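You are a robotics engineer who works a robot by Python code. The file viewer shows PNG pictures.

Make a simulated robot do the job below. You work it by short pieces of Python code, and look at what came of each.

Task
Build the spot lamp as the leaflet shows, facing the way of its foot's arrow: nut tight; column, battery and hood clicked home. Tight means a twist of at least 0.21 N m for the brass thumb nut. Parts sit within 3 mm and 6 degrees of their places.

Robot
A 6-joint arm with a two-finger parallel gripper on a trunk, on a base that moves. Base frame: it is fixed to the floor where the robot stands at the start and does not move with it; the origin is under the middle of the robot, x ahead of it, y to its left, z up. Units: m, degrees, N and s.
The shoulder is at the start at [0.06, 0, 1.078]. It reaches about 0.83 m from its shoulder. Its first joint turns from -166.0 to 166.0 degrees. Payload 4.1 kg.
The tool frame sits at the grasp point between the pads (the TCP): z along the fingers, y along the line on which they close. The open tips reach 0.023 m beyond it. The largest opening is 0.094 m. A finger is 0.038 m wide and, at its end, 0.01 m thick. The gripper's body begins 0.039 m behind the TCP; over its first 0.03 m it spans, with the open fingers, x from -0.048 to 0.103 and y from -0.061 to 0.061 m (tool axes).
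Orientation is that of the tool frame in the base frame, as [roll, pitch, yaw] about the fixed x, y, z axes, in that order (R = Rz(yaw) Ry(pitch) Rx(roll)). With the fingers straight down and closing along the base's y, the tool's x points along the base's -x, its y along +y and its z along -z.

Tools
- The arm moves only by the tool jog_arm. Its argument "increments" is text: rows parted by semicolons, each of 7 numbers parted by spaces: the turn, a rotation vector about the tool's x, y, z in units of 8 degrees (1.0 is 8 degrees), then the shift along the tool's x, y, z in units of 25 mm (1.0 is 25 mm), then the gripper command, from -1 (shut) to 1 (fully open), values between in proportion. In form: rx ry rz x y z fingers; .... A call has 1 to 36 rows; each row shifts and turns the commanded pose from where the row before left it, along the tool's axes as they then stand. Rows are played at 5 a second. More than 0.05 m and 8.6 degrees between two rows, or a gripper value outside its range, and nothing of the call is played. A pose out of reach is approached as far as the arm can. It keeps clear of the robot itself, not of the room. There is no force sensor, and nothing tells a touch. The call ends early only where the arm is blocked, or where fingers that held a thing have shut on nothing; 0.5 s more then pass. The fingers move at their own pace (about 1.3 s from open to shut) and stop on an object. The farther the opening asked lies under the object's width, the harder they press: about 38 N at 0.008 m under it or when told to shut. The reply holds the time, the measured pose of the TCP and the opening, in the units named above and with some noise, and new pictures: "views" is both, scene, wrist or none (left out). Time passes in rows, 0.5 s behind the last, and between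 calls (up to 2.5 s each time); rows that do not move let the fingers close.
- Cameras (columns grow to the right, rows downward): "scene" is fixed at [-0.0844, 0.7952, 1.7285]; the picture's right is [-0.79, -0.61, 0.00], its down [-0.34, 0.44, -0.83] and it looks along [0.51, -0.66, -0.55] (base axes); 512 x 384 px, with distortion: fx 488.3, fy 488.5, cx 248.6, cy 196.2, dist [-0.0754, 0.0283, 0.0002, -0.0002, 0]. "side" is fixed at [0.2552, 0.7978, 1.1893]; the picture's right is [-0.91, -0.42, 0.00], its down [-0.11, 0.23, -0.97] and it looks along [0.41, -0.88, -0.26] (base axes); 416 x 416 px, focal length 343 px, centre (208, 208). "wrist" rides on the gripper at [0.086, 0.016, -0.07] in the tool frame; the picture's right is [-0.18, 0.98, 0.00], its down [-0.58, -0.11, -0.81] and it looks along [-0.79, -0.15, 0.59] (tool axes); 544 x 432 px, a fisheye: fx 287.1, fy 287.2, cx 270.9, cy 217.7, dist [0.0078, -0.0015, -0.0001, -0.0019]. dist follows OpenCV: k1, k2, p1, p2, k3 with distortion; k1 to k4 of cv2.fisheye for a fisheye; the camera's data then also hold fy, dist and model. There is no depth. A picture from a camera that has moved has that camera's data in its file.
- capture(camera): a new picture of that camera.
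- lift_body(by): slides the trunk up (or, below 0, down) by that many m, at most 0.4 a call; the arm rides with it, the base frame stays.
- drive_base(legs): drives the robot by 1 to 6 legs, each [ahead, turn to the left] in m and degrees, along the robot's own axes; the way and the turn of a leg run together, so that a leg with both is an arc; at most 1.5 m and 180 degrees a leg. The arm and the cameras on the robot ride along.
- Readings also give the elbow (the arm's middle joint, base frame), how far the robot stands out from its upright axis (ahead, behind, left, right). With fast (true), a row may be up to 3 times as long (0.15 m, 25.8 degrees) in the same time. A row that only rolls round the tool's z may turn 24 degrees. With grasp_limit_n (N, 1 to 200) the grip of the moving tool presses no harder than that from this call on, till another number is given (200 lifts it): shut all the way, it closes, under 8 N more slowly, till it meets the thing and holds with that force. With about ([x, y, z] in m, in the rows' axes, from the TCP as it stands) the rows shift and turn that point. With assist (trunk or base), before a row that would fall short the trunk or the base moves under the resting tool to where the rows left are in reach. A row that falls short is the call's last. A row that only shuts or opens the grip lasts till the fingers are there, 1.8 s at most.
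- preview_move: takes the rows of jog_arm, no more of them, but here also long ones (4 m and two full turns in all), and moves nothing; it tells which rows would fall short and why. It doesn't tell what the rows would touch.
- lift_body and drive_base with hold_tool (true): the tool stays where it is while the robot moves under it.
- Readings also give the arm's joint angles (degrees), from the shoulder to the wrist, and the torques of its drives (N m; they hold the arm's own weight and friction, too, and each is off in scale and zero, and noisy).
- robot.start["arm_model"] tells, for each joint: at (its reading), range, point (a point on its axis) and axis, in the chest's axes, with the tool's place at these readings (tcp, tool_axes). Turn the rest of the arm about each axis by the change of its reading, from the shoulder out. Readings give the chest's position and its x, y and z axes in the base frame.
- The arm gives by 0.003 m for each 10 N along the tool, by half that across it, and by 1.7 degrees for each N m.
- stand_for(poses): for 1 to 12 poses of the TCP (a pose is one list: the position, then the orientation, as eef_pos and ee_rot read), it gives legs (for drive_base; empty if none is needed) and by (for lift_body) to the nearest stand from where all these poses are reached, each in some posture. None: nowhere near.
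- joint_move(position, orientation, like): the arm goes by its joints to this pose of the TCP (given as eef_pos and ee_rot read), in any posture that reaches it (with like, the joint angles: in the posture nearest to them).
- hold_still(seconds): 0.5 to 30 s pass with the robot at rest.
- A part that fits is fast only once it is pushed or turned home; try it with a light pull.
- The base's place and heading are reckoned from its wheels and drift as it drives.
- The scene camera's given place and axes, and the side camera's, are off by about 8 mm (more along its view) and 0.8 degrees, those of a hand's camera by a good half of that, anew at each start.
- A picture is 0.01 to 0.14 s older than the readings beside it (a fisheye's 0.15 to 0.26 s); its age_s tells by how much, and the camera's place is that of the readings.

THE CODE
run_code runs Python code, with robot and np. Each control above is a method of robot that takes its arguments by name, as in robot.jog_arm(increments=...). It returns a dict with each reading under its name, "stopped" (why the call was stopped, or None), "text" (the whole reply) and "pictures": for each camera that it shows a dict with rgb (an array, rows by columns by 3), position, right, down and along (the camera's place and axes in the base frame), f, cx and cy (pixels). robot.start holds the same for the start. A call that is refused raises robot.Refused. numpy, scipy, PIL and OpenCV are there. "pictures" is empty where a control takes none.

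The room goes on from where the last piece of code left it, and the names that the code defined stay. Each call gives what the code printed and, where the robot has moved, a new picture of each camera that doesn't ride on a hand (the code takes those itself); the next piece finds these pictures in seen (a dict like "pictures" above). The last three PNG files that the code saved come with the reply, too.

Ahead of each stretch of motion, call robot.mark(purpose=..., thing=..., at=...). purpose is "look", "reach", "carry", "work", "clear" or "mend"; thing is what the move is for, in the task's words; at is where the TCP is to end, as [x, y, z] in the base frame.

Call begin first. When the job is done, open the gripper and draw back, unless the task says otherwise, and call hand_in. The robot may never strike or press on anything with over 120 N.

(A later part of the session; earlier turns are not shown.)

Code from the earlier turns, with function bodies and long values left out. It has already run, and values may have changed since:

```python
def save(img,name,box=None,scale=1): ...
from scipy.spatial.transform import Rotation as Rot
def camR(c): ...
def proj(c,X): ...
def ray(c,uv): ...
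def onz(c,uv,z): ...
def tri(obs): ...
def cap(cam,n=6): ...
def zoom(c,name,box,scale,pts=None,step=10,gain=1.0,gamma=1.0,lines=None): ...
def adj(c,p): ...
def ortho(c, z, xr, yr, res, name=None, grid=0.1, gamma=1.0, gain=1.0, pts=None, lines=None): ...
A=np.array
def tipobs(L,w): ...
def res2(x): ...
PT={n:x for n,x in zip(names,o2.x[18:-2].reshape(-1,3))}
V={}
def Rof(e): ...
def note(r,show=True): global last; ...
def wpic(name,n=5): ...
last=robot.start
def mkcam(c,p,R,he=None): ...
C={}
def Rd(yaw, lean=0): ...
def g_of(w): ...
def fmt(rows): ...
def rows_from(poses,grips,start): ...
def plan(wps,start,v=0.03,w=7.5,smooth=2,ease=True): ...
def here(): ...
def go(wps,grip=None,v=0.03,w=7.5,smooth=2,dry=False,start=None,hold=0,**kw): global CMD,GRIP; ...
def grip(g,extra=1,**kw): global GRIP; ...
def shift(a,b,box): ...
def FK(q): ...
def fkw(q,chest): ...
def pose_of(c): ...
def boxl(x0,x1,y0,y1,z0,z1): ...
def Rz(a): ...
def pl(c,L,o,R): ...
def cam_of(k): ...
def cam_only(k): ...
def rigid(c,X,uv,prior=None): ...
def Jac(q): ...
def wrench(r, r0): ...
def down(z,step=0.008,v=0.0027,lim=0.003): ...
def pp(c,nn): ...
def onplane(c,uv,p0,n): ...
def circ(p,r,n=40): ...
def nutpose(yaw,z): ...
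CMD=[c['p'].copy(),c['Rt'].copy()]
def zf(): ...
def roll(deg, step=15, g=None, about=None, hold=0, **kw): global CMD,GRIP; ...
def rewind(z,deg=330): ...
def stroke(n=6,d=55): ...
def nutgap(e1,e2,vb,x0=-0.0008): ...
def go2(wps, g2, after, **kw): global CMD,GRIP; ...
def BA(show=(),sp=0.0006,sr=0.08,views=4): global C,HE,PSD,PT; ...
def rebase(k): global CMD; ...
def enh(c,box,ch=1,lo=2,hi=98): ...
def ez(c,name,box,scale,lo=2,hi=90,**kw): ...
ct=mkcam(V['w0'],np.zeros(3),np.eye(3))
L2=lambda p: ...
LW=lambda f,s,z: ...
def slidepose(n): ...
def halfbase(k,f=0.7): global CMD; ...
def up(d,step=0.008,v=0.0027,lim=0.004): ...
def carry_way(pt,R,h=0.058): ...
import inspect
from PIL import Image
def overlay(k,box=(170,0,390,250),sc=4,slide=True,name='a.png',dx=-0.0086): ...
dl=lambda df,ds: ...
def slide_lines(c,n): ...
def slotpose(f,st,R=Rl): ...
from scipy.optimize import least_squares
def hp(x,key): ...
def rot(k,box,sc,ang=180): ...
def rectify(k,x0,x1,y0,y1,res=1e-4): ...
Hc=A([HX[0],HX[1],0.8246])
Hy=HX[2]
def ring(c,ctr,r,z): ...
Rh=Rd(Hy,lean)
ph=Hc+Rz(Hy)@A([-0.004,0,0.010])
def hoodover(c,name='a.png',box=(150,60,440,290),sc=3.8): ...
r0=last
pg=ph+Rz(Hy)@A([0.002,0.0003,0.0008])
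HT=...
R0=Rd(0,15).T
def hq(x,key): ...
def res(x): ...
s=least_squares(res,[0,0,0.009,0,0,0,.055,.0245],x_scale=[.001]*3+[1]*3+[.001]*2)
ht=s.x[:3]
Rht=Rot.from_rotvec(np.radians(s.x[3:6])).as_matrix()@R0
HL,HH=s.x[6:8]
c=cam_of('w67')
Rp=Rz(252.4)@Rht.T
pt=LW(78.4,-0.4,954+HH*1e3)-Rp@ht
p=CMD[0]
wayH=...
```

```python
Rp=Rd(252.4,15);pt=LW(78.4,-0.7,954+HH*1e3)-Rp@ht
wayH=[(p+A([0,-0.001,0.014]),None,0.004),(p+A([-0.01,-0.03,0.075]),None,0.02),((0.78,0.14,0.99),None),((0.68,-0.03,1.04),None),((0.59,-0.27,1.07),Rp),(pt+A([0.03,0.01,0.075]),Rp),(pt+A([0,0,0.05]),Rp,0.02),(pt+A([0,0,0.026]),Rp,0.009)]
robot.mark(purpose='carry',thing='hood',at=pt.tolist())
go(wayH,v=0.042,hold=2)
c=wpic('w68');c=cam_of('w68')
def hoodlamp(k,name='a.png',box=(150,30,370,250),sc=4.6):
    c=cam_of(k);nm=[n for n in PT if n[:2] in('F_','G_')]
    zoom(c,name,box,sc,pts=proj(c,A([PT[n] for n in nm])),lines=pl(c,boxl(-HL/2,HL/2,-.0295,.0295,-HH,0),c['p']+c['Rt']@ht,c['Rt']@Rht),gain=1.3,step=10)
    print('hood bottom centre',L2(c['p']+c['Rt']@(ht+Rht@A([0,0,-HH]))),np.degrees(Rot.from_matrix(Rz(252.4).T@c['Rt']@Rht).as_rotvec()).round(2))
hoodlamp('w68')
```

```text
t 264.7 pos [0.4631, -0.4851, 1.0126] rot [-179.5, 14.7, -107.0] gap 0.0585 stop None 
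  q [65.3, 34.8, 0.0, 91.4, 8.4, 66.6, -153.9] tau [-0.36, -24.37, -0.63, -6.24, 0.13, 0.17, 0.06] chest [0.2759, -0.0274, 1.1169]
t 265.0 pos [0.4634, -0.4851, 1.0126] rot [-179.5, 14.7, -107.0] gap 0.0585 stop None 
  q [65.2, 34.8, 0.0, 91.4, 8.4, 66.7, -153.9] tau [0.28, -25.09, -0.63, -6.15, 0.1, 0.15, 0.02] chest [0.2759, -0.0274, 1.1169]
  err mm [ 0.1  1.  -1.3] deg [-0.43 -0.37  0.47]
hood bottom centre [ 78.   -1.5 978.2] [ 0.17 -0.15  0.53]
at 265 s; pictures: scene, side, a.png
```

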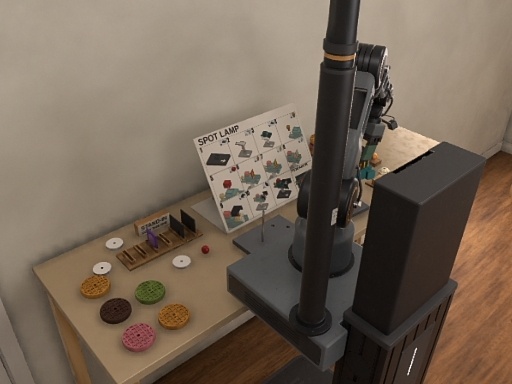

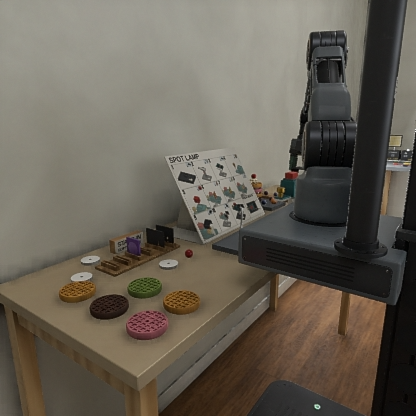

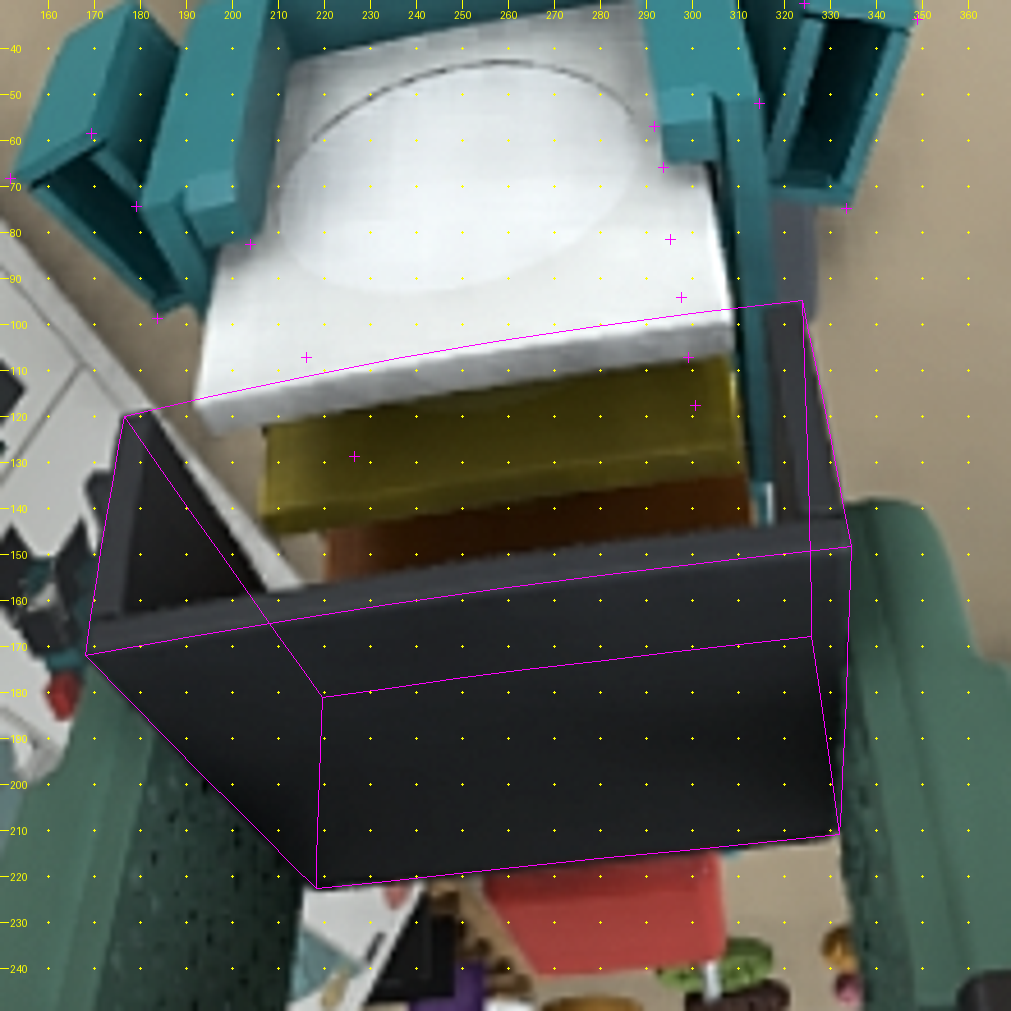

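```python
c=cam_of('w68')
for n,uv in dict(white=[(191.5,116.5),(309,99.3)],yel=[(205.3,139.5),(311,125.5)]).items():
    q=[L2(np.ravel(onz(c,A(u),0.9735))) for u in uv];print(n,q,(q[0]+q[1])/2)
q=[L2(np.ravel(onz(c,A(uv),0.954))) for uv in [(180,73.5),(314.8,51.3)]];print(q,(q[0]+q[1])/2)
r0=last;p=CMD[0]+dl(0.7,0.7);Rp2=Rd(252.1,15)
go([(A([p[0],p[1],1.012]),Rp2),(A([p[0],p[1],1.002]),Rp2)],v=0.0025,smooth=0);print(wrench(last,r0),L2(A(last['eef_pos'])))
if last['eef_pos'][2]-CMD[0][2]<0.0015:
    go([(A([p[0],p[1],0.9905]),Rp2)],v=0.003,smooth=0,hold=1);print(wrench(last,r0))
wpic('w69');hoodlamp('w69')
```

```text
white [array([100.2,  24.2, 973.5]), array([ 99.2, -25.2, 973.5])] [ 99.7  -0.5 973.5]
yel [array([ 83. ,  24.3, 973.5]), array([ 82.2, -25.1, 973.5])] [ 82.6  -0.4 973.5]
[array([109.9,  28.6, 954. ]), array([108.6, -30.7, 954. ])] [109.25  -1.05 954.  ]
t 266.4 pos [0.4633, -0.4841, 1.0009] rot [-179.6, 14.8, -107.6] gap 0.0585 stop None 
  q [65.2, 35.9, 0.0, 91.9, 8.6, 65.1, -153.7] tau [0.26, -24.99, -0.65, -6.01, 0.11, 0.07, 0.02] chest [0.276, -0.0274, 1.1169]
  err mm [-0.4  2.9 -1.1] deg [-0.31 -0.31  0.2 ]
[-0.06  0.56 -0.42 -0.15 -0.04 -0.02] [  72.6   -1.4 1000.9]
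t 267.5 pos [0.4635, -0.4844, 0.9887] rot [-179.7, 14.8, -107.5] gap 0.0584 stop None 
  q [65.2, 37.1, 0.0, 92.0, 8.7, 63.8, -154.0] tau [0.11, -25.47, -0.6, -5.57, 0.14, 0.09, 0.01] chest [0.276, -0.0275, 1.1169]
  err mm [-0.2  2.6 -1.8] deg [-0.28 -0.22  0.32]
[-0.55  3.92  0.29 -0.74 -0.15 -0.09]
hood bottom centre [ 77.7  -0.8 954.6] [ 0.13 -0.13  0.04]
at 268 s; pictures: scene, side, a.png
```

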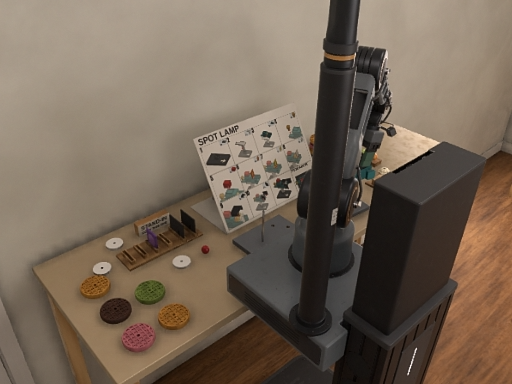

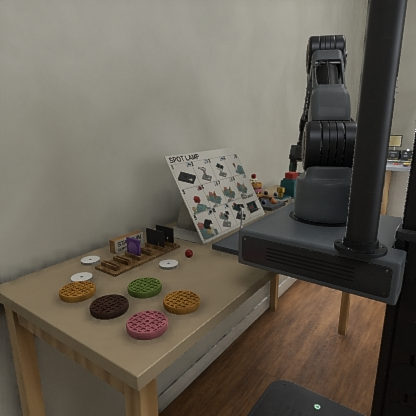

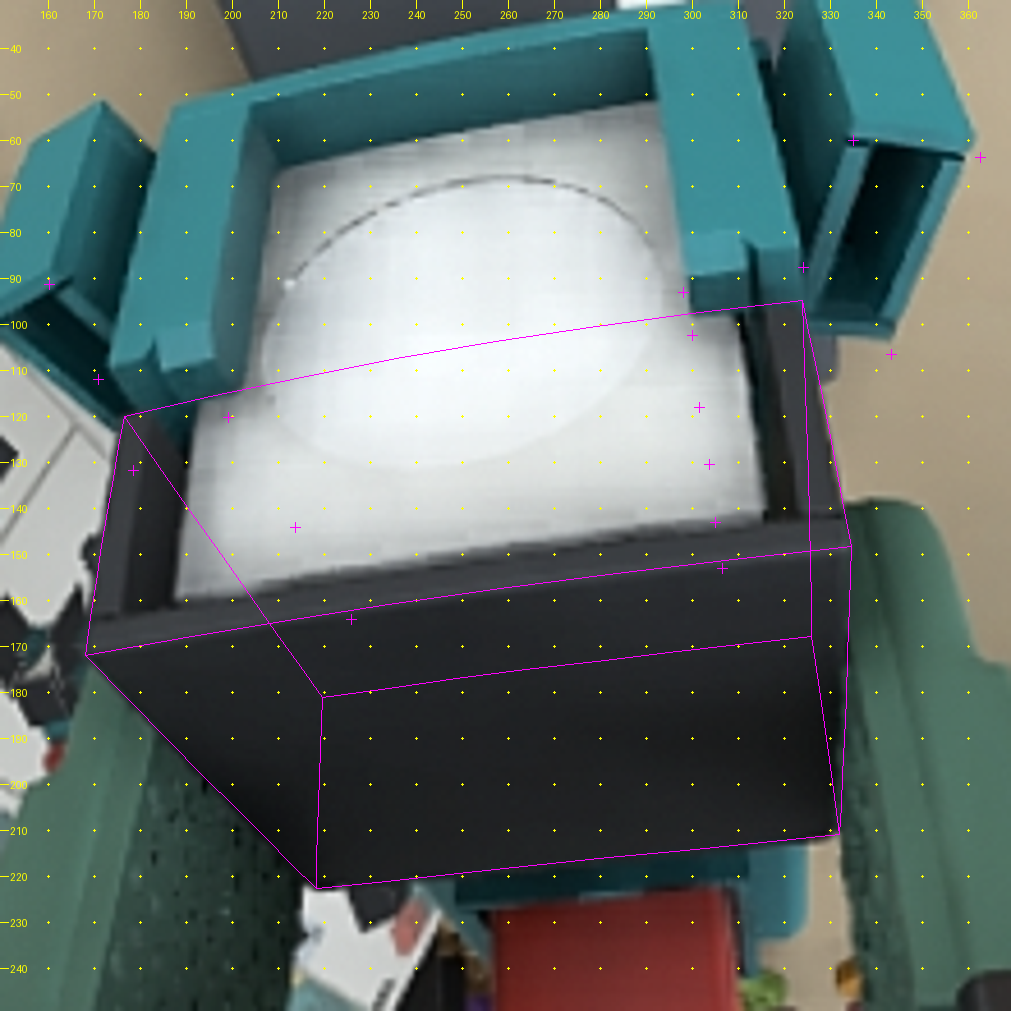

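```python
c=cam_of('w69')
q=[L2(np.ravel(onz(c,A(uv),0.954))) for uv in [(173,109),(323.3,82.7)]];print(q,(q[0]+q[1])/2)
ims=[]
for k in ('w12','w13','w14','w15','w16','w22','w23'):
    im=rectify(k,-0.115,0,0.015,0.08).astype(float)
    red=(im[...,0]-im[...,1]);m=red>45;m[:,:300]=False;ys,xs=np.nonzero(m);yc,xc=int(ys.mean()),int(round(xs.mean()))
    ims.append(im[yc-140:yc+140,xc-340:xc+460])
im=np.mean(ims,0);pr=im[115:165].mean(0)
for x in list(range(505,545,3))+list(range(720,775,3)): print(x-340,round((x-340)/3.86,1),pr[x].round(0),round(pr[x,1]-pr[x,0]))
y=pr[:,0]-pr[:,2];xs=np.nonzero(y[:200]>15)[0];print('nut',xs.mean()-340)
t=pr[:,1]-pr[:,0];print([ (x-340,pr[x].round(0).tolist()) for x in range(10,34,3)])
zoom(im.astype(np.uint8),'a.png',(440,0,800,280),3.5,step=20,gain=1.3)
```

```text
[array([110.9,  27.6, 954. ]), array([110.8, -30.4, 954. ])] [110.85  -1.4  954.  ]
165 42.7 [36. 74. 76.] 37
168 43.5 [38. 74. 76.] 36
171 44.3 [40. 74. 75.] 34
174 45.1 [42. 72. 74.] 31
177 45.9 [41. 69. 70.] 27
180 46.6 [38. 62. 63.] 23
183 47.4 [33. 52. 53.] 19
186 48.2 [29. 43. 44.] 15
189 49.0 [27. 37. 38.] 11
192 49.7 [27. 35. 36.] 8
195 50.5 [29. 35. 36.] 5
198 51.3 [32. 36. 37.] 4
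201 52.1 [33. 36. 38.] 3
204 52.8 [34. 37. 38.] 2
380 98.4 [36. 39. 41.] 2
383 99.2 [36. 39. 41.] 2
386 100.0 [36. 38. 40.] 3
389 100.8 [35. 38. 40.] 3
392 101.6 [34. 38. 39.] 4
395 102.3 [33. 38. 39.] 5
398 103.1 [33. 39. 40.] 6
401 103.9 [35. 42. 43.] 7
404 104.7 [40. 48. 49.] 8
407 105.4 [48. 57. 58.] 9
410 106.2 [61. 70. 71.] 9
413 107.0 [78. 87. 87.] 9
416 107.8 [ 97. 106. 106.] 9
419 108.5 [118. 125. 125.] 8
422 109.3 [138. 145. 144.] 7
425 110.1 [155. 161. 160.] 6
428 110.9 [166. 171. 171.] 5
431 111.7 [172. 176. 175.] 4
434 112.4 [173. 176. 176.] 4
nut -259.0
[(-330, [157.0, 159.0, 158.0]), (-327, [161.0, 164.0, 162.0]), (-324, [156.0, 159.0, 157.0]), (-321, [130.0, 134.0, 132.0]), (-318, [88.0, 93.0, 90.0]), (-315, [52.0, 56.0, 52.0]), (-312, [35.0, 38.0, 31.0]), (-309, [34.0, 35.0, 25.0])]
at 268 s; pictures: a.png
```

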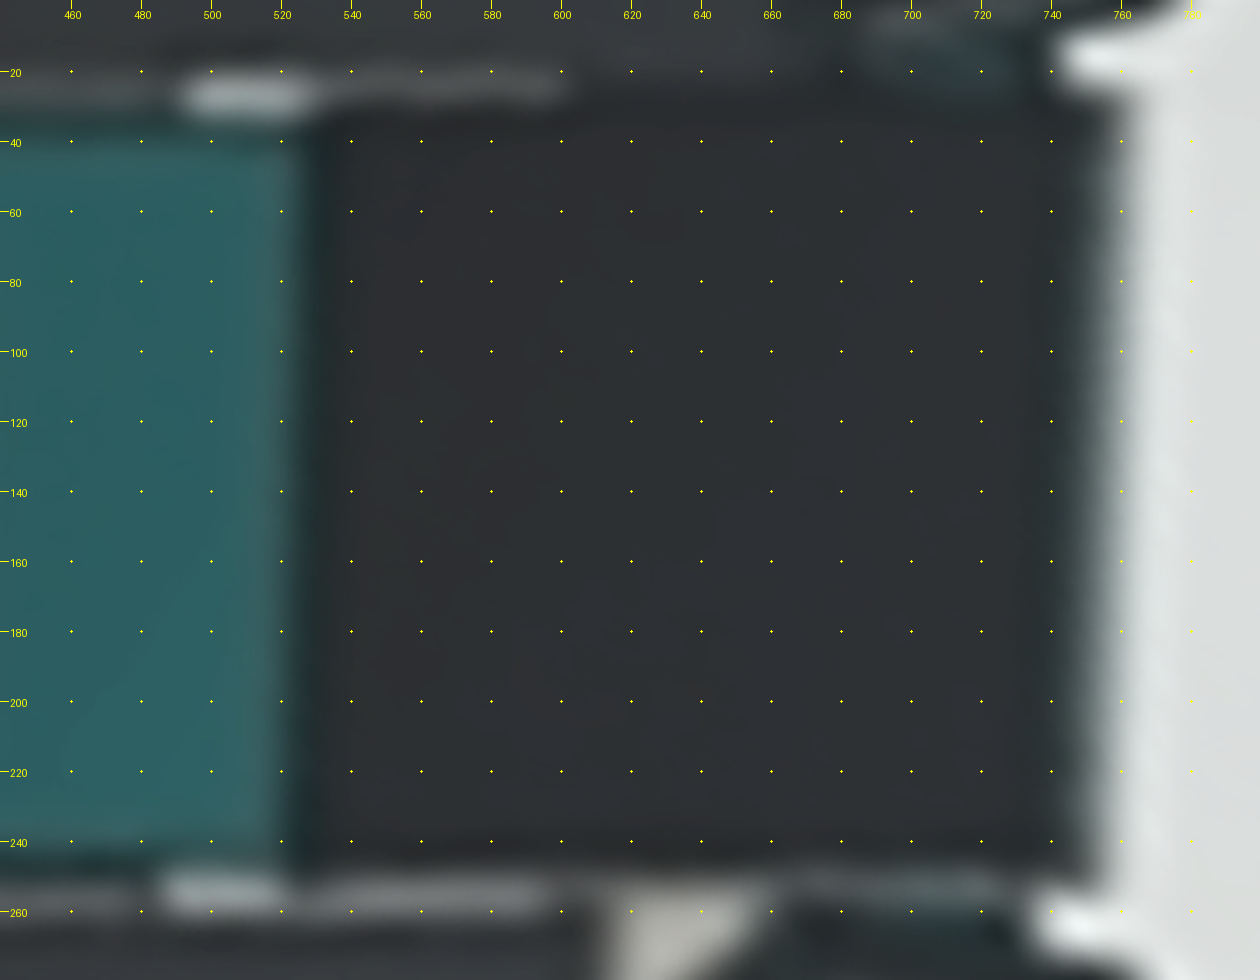

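```python
p=CMD[0]+dl(2.4,0)
go([(A([p[0],p[1],0.9902]),Rp2),(A([p[0],p[1],0.9885]),Rp2)],v=0.0018,smooth=0,hold=1);print(wrench(last,r0))
wpic('w70',8);hoodlamp('w70')
c=cam_of('w70')
zoom(c,'b.png',(160,90,210,140),12,step=10,gain=1.5);zoom(c,'c.png',(290,68,340,118),12,step=10,gain=1.5)
```

```text
t 268.4 pos [0.4635, -0.4872, 0.9893] rot [-179.7, 14.9, -107.5] gap 0.0584 stop None 
  q [65.4, 37.6, 0.0, 91.4, 8.7, 64.1, -154.0] tau [0.76, -24.15, -0.63, -6.24, -0.09, -0.4, 0.05] chest [0.2759, -0.0271, 1.117]
  err mm [0.5 2.1 0.8] deg [-0.18 -0.25  0.32]
[-0.42 -2.04 -2.75 -0.11  0.04 -0.03]
hood bottom centre [ 79.5  -1.3 954.6] [ 0.08 -0.03  0.07]
at 268 s; pictures: scene, side, a.png, b.png, c.png
```

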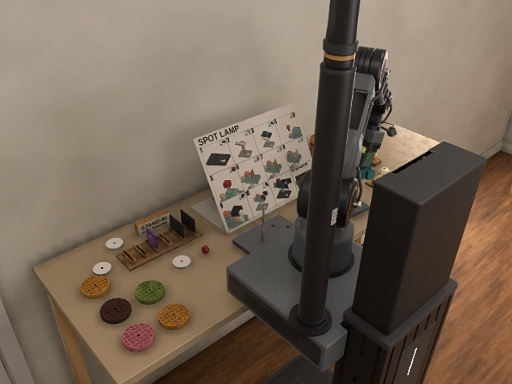

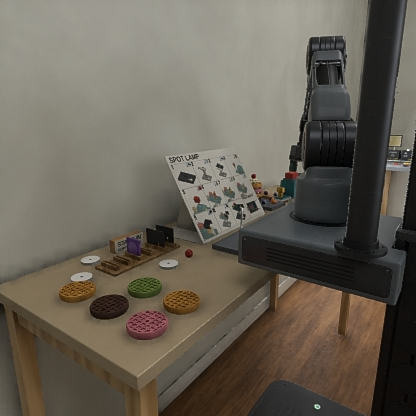

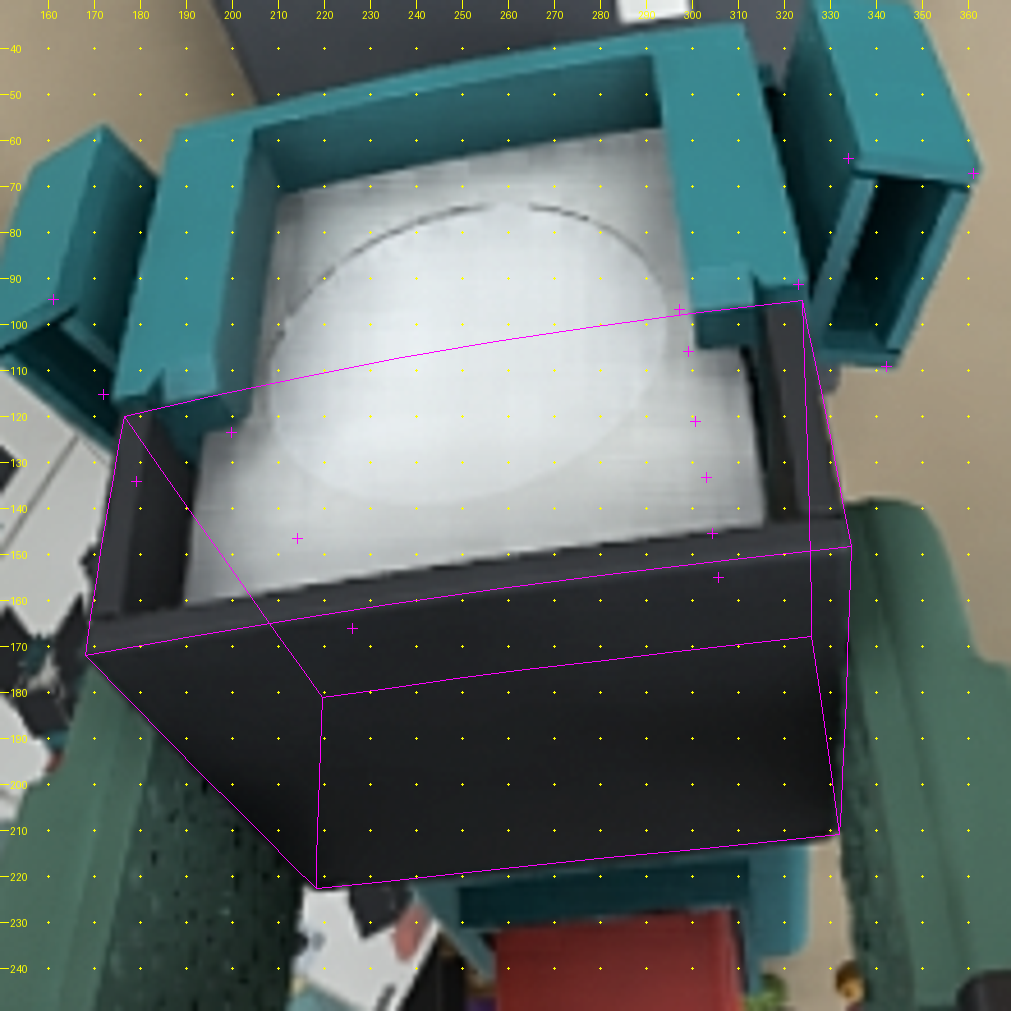

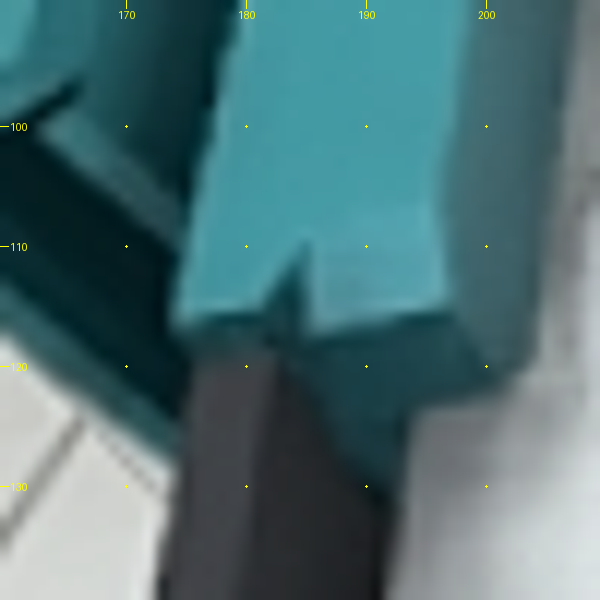

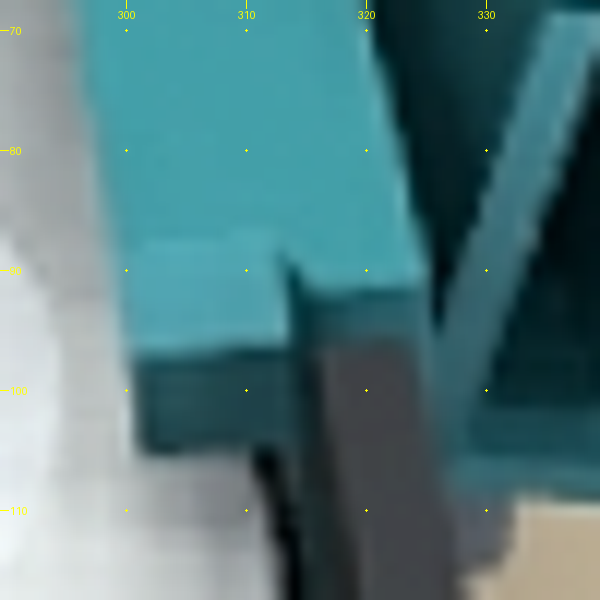

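```python
zs=last['eef_pos'][2];p=CMD[0].copy()
robot.mark(purpose='work',thing='hood',at=[p[0],p[1],0.988])
pp_=p+dl(-1.0,0)
go([(A([pp_[0],pp_[1],0.9795]),Rp2)],v=0.0018,smooth=0,hold=1);print(wrench(last,r0))
wpic('w71',8);hoodlamp('w71')
```

```text
t 269.9 pos [0.4644, -0.4854, 0.9877] rot [-179.9, 14.9, -107.8] gap 0.0584 stop None 
  q [65.2, 37.8, 0.0, 91.3, 8.5, 64.0, -153.8] tau [0.49, -13.75, -0.57, -2.9, -0.21, -1.67, 0.01] chest [0.2765, -0.0262, 1.1175]
  err mm [1.1 3.  8.2] deg [-0.12 -0.06  0.07]
[  2.43 -11.18 -25.11   1.15   0.14   0.14]
hood bottom centre [ 77.8  -0.6 953.4] [-0.07  0.   -0.04]
at 270 s; pictures: scene, side, a.png
```

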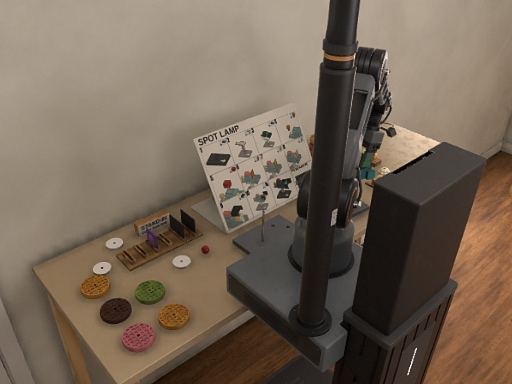

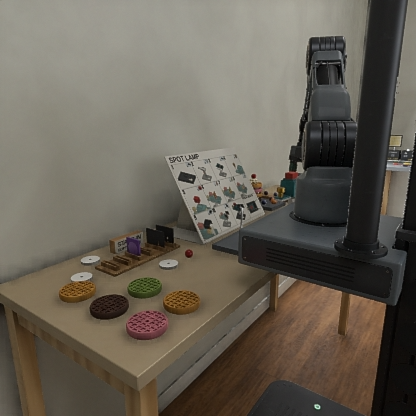

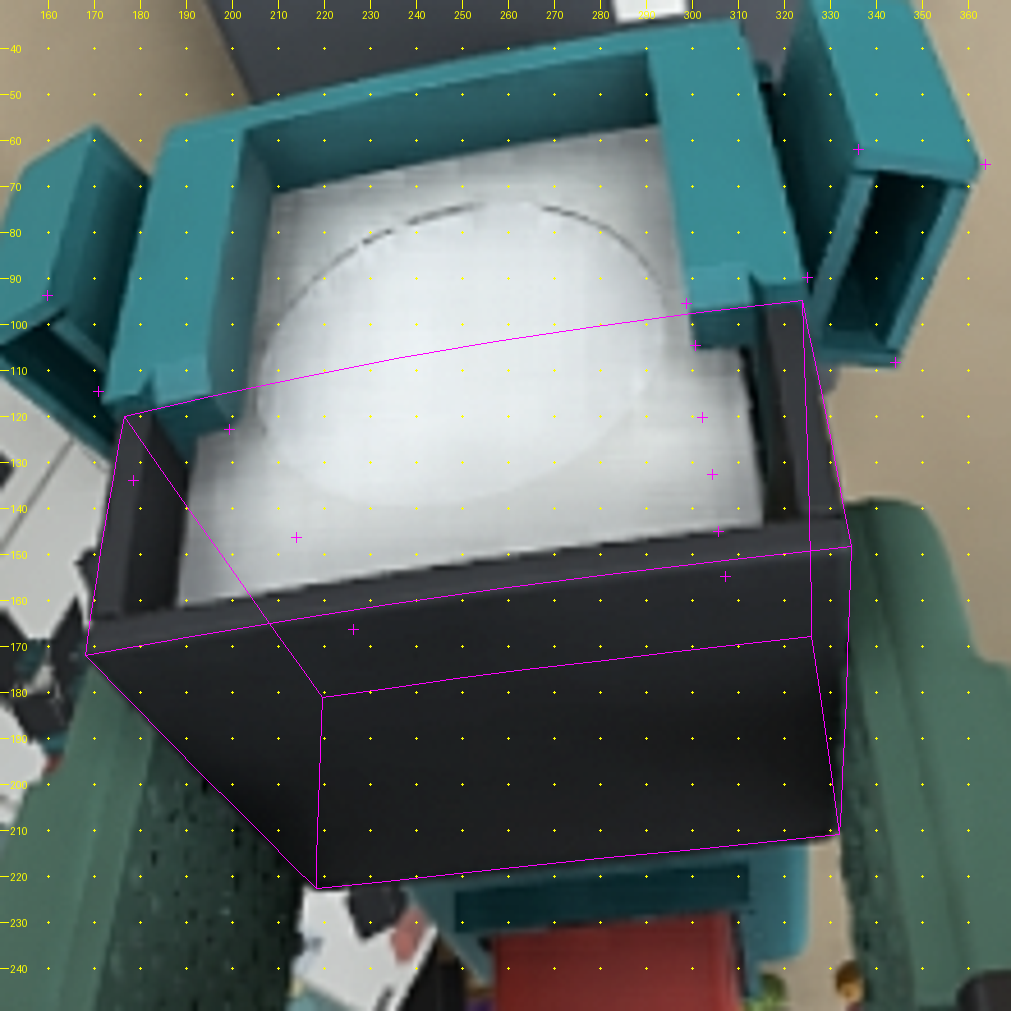

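```python
robot.mark(purpose='work',thing='hood',at=[p[0],p[1],0.989])
go([(A([p[0],p[1],0.9915]),Rp2)],v=0.003,smooth=0,hold=2);print(wrench(last,r0),zf())
wpic('w72',8);hoodlamp('w72')
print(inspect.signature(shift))
for box in [(185,35,320,70),(330,50,365,110),(240,215,325,250)]:
    print(shift(V['w71'],V['w72'],box),shift(V['w70'],V['w72'],box))
```

```text
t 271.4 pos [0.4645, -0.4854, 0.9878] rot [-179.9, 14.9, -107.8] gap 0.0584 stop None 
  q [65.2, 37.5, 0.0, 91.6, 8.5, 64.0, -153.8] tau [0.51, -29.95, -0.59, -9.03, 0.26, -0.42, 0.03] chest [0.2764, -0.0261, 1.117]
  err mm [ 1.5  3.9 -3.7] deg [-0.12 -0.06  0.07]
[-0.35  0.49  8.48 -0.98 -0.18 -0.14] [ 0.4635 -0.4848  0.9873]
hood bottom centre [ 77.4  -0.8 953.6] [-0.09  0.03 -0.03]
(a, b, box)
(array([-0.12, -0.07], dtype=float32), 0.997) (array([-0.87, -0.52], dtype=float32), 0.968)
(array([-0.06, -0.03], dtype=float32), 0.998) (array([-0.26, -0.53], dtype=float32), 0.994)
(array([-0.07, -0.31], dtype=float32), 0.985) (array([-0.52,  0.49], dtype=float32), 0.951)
at 271 s; pictures: scene, side, a.png
```

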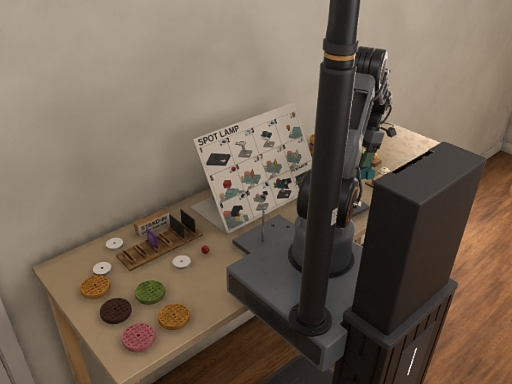

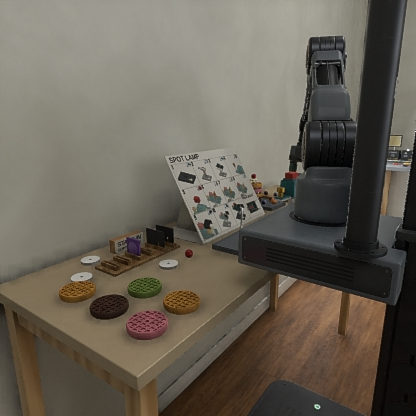

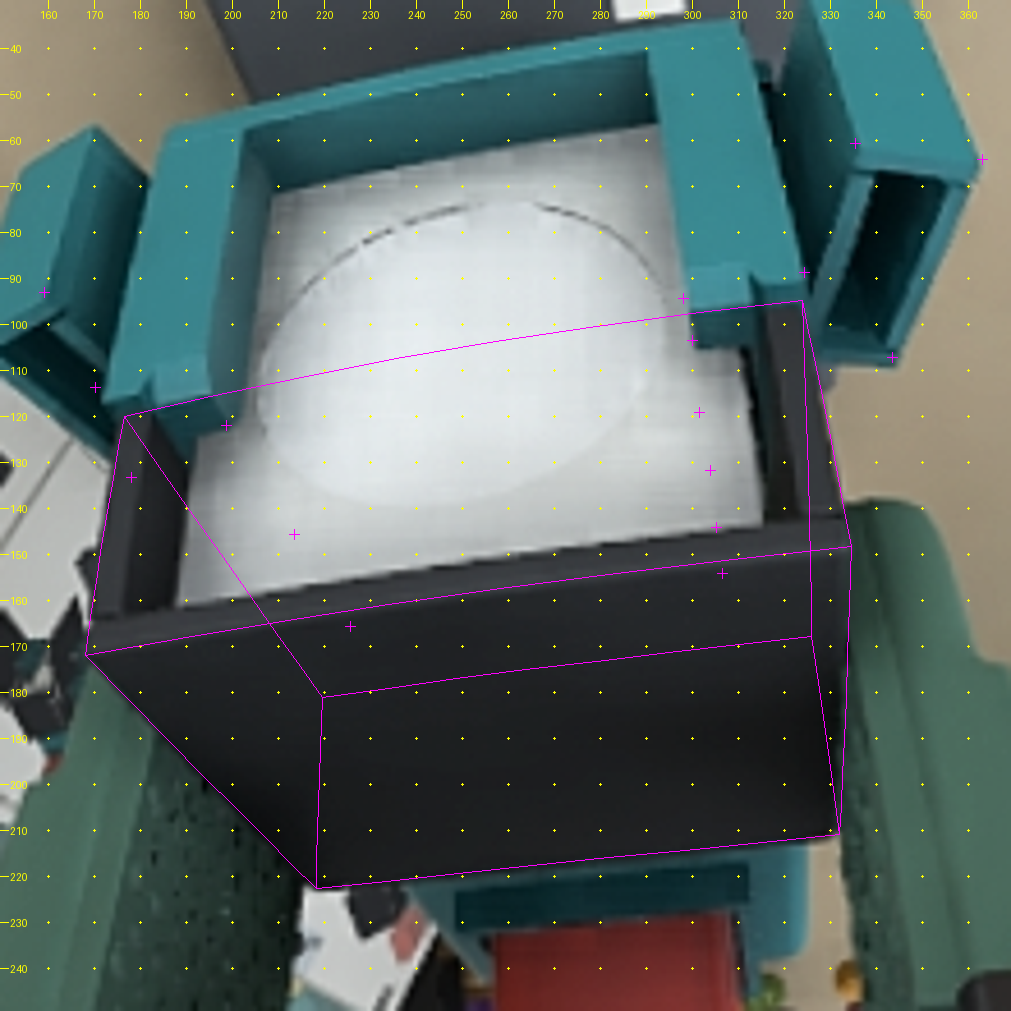

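```python
zoom(V['w46'],'a.png',(160,0,330,100),7,step=10,gain=2.0,gamma=.7)
zoom(V['w18'],'b.png',(0,50,130,200),7,step=10,gain=2.0,gamma=.7)
S=cap('scene',10);D=cap('side',10)
zoom(S,'s1.png',(160,200,205,245),14,step=10,gain=1.8,gamma=.7);zoom(D,'s2.png',(138,215,183,260),14,step=10,gain=2,gamma=.7)
im=Image.new('RGB',(1260,630));im.paste(Image.open('s1.png'),(0,0));im.paste(Image.open('s2.png'),(630,0))
Image.open('a.png').save('a.png');Image.open('b.png').save('b.png');im.save('c.png')
print({n:PT[n] for n in PT if n[:2] in('d1','d2')})
```

```text
{'d2_n': array([ 0.7521, -0.0413,  0.8686]), 'd2_f': array([ 0.8222, -0.0583,  0.8664]), 'd1_n': array([ 0.7619, -0.0048,  0.8658]), 'd1_f': array([ 0.8309, -0.0196,  0.8657])}
at 271 s; pictures: a.png, b.png, c.png
```

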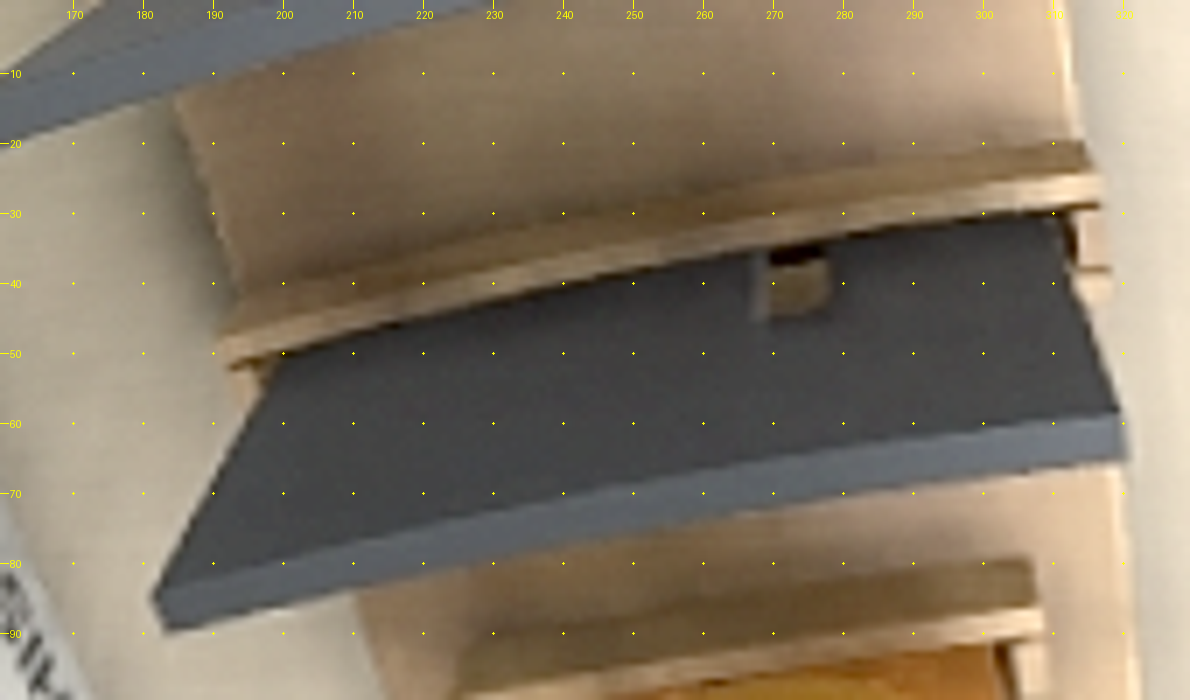

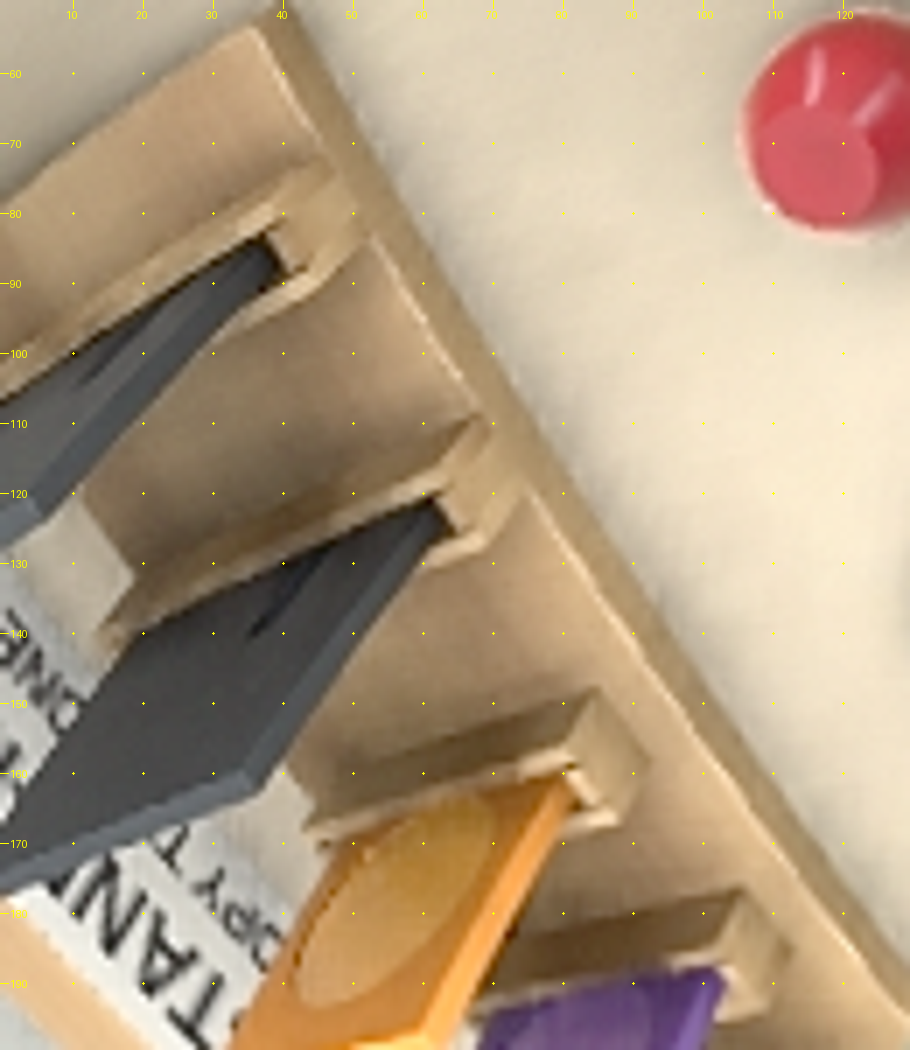

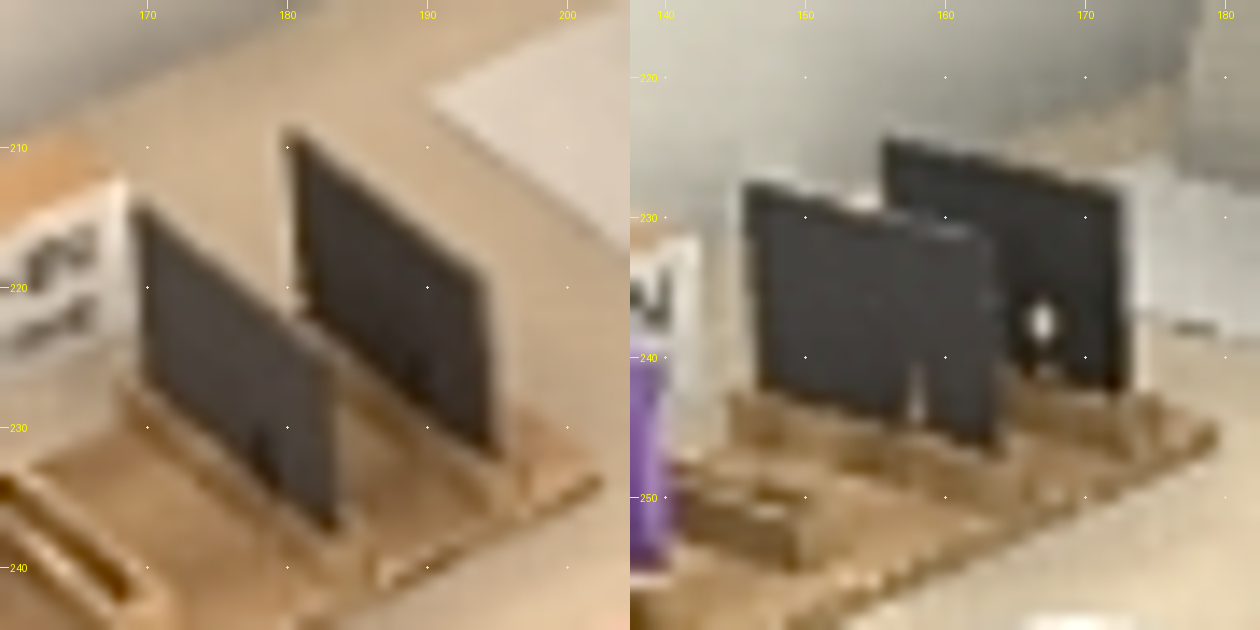

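```python
c=C['w46'];D1=A([0.7965,-0.0122,0.8655]);Rk=Rz(-12.1)
for uv in [(180.7,85),(183,90),(319.3,58),(320.7,65)]: print('top',(Rk.T@(np.ravel(onz(c,A(uv),0.8655))-D1)*1e3).round(1))
for uv in [(266,36),(266.6,45.5),(277.8,34),(278.3,43.7),(310.3,30),(199.5,50.5)]:
    print('face',(Rk.T@(np.ravel(onplane(c,A(uv),D1-Rk[:,1]*0.002,Rk[:,1]))-D1)*1e3).round(1))
def tile(specs,name,sc,**kw):
    ims=[]
    for k,box in specs:
        zoom(V[k],'t.jpg',box,sc,**kw);ims.append(Image.open('t.jpg').copy())
    im=Image.new('RGB',(sum(i.width for i in ims),max(i.height for i in ims)));x=0
    for i in ims: im.paste(i,(x,0));x+=i.width
    im.save(name)
tile([('w53',(318,60,364,128)),('w70',(322,54,368,116)),('w68',(310,22,356,82))],'a.png',11,step=5,gain=1.4,gamma=.75)
tile([('w53',(148,90,200,152)),('w68',(145,48,197,104)),('w51',(172,58,216,110))],'b.png',10.5,step=5,gain=1.4,gamma=.75)
tile([('w43',(48,72,106,106)),('w42',(48,60,106,100))],'c.png',13,step=5,gain=1.6,gamma=.75)
```

```text
top [35.5 -1.3  0. ]
top [35.4  1.9  0. ]
top [-35.2  -2.1   0. ]
top [-35.6   1.8   0. ]
face [ -8.7  -2.  -47.5]
face [ -9.3  -2.  -29. ]
face [-16.   -2.  -47.7]
face [-16.   -2.  -28.9]
face [-36.1  -2.  -47.2]
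face [ 34.8  -2.  -47.3]
at 271 s; pictures: a.png, b.png, c.png
```

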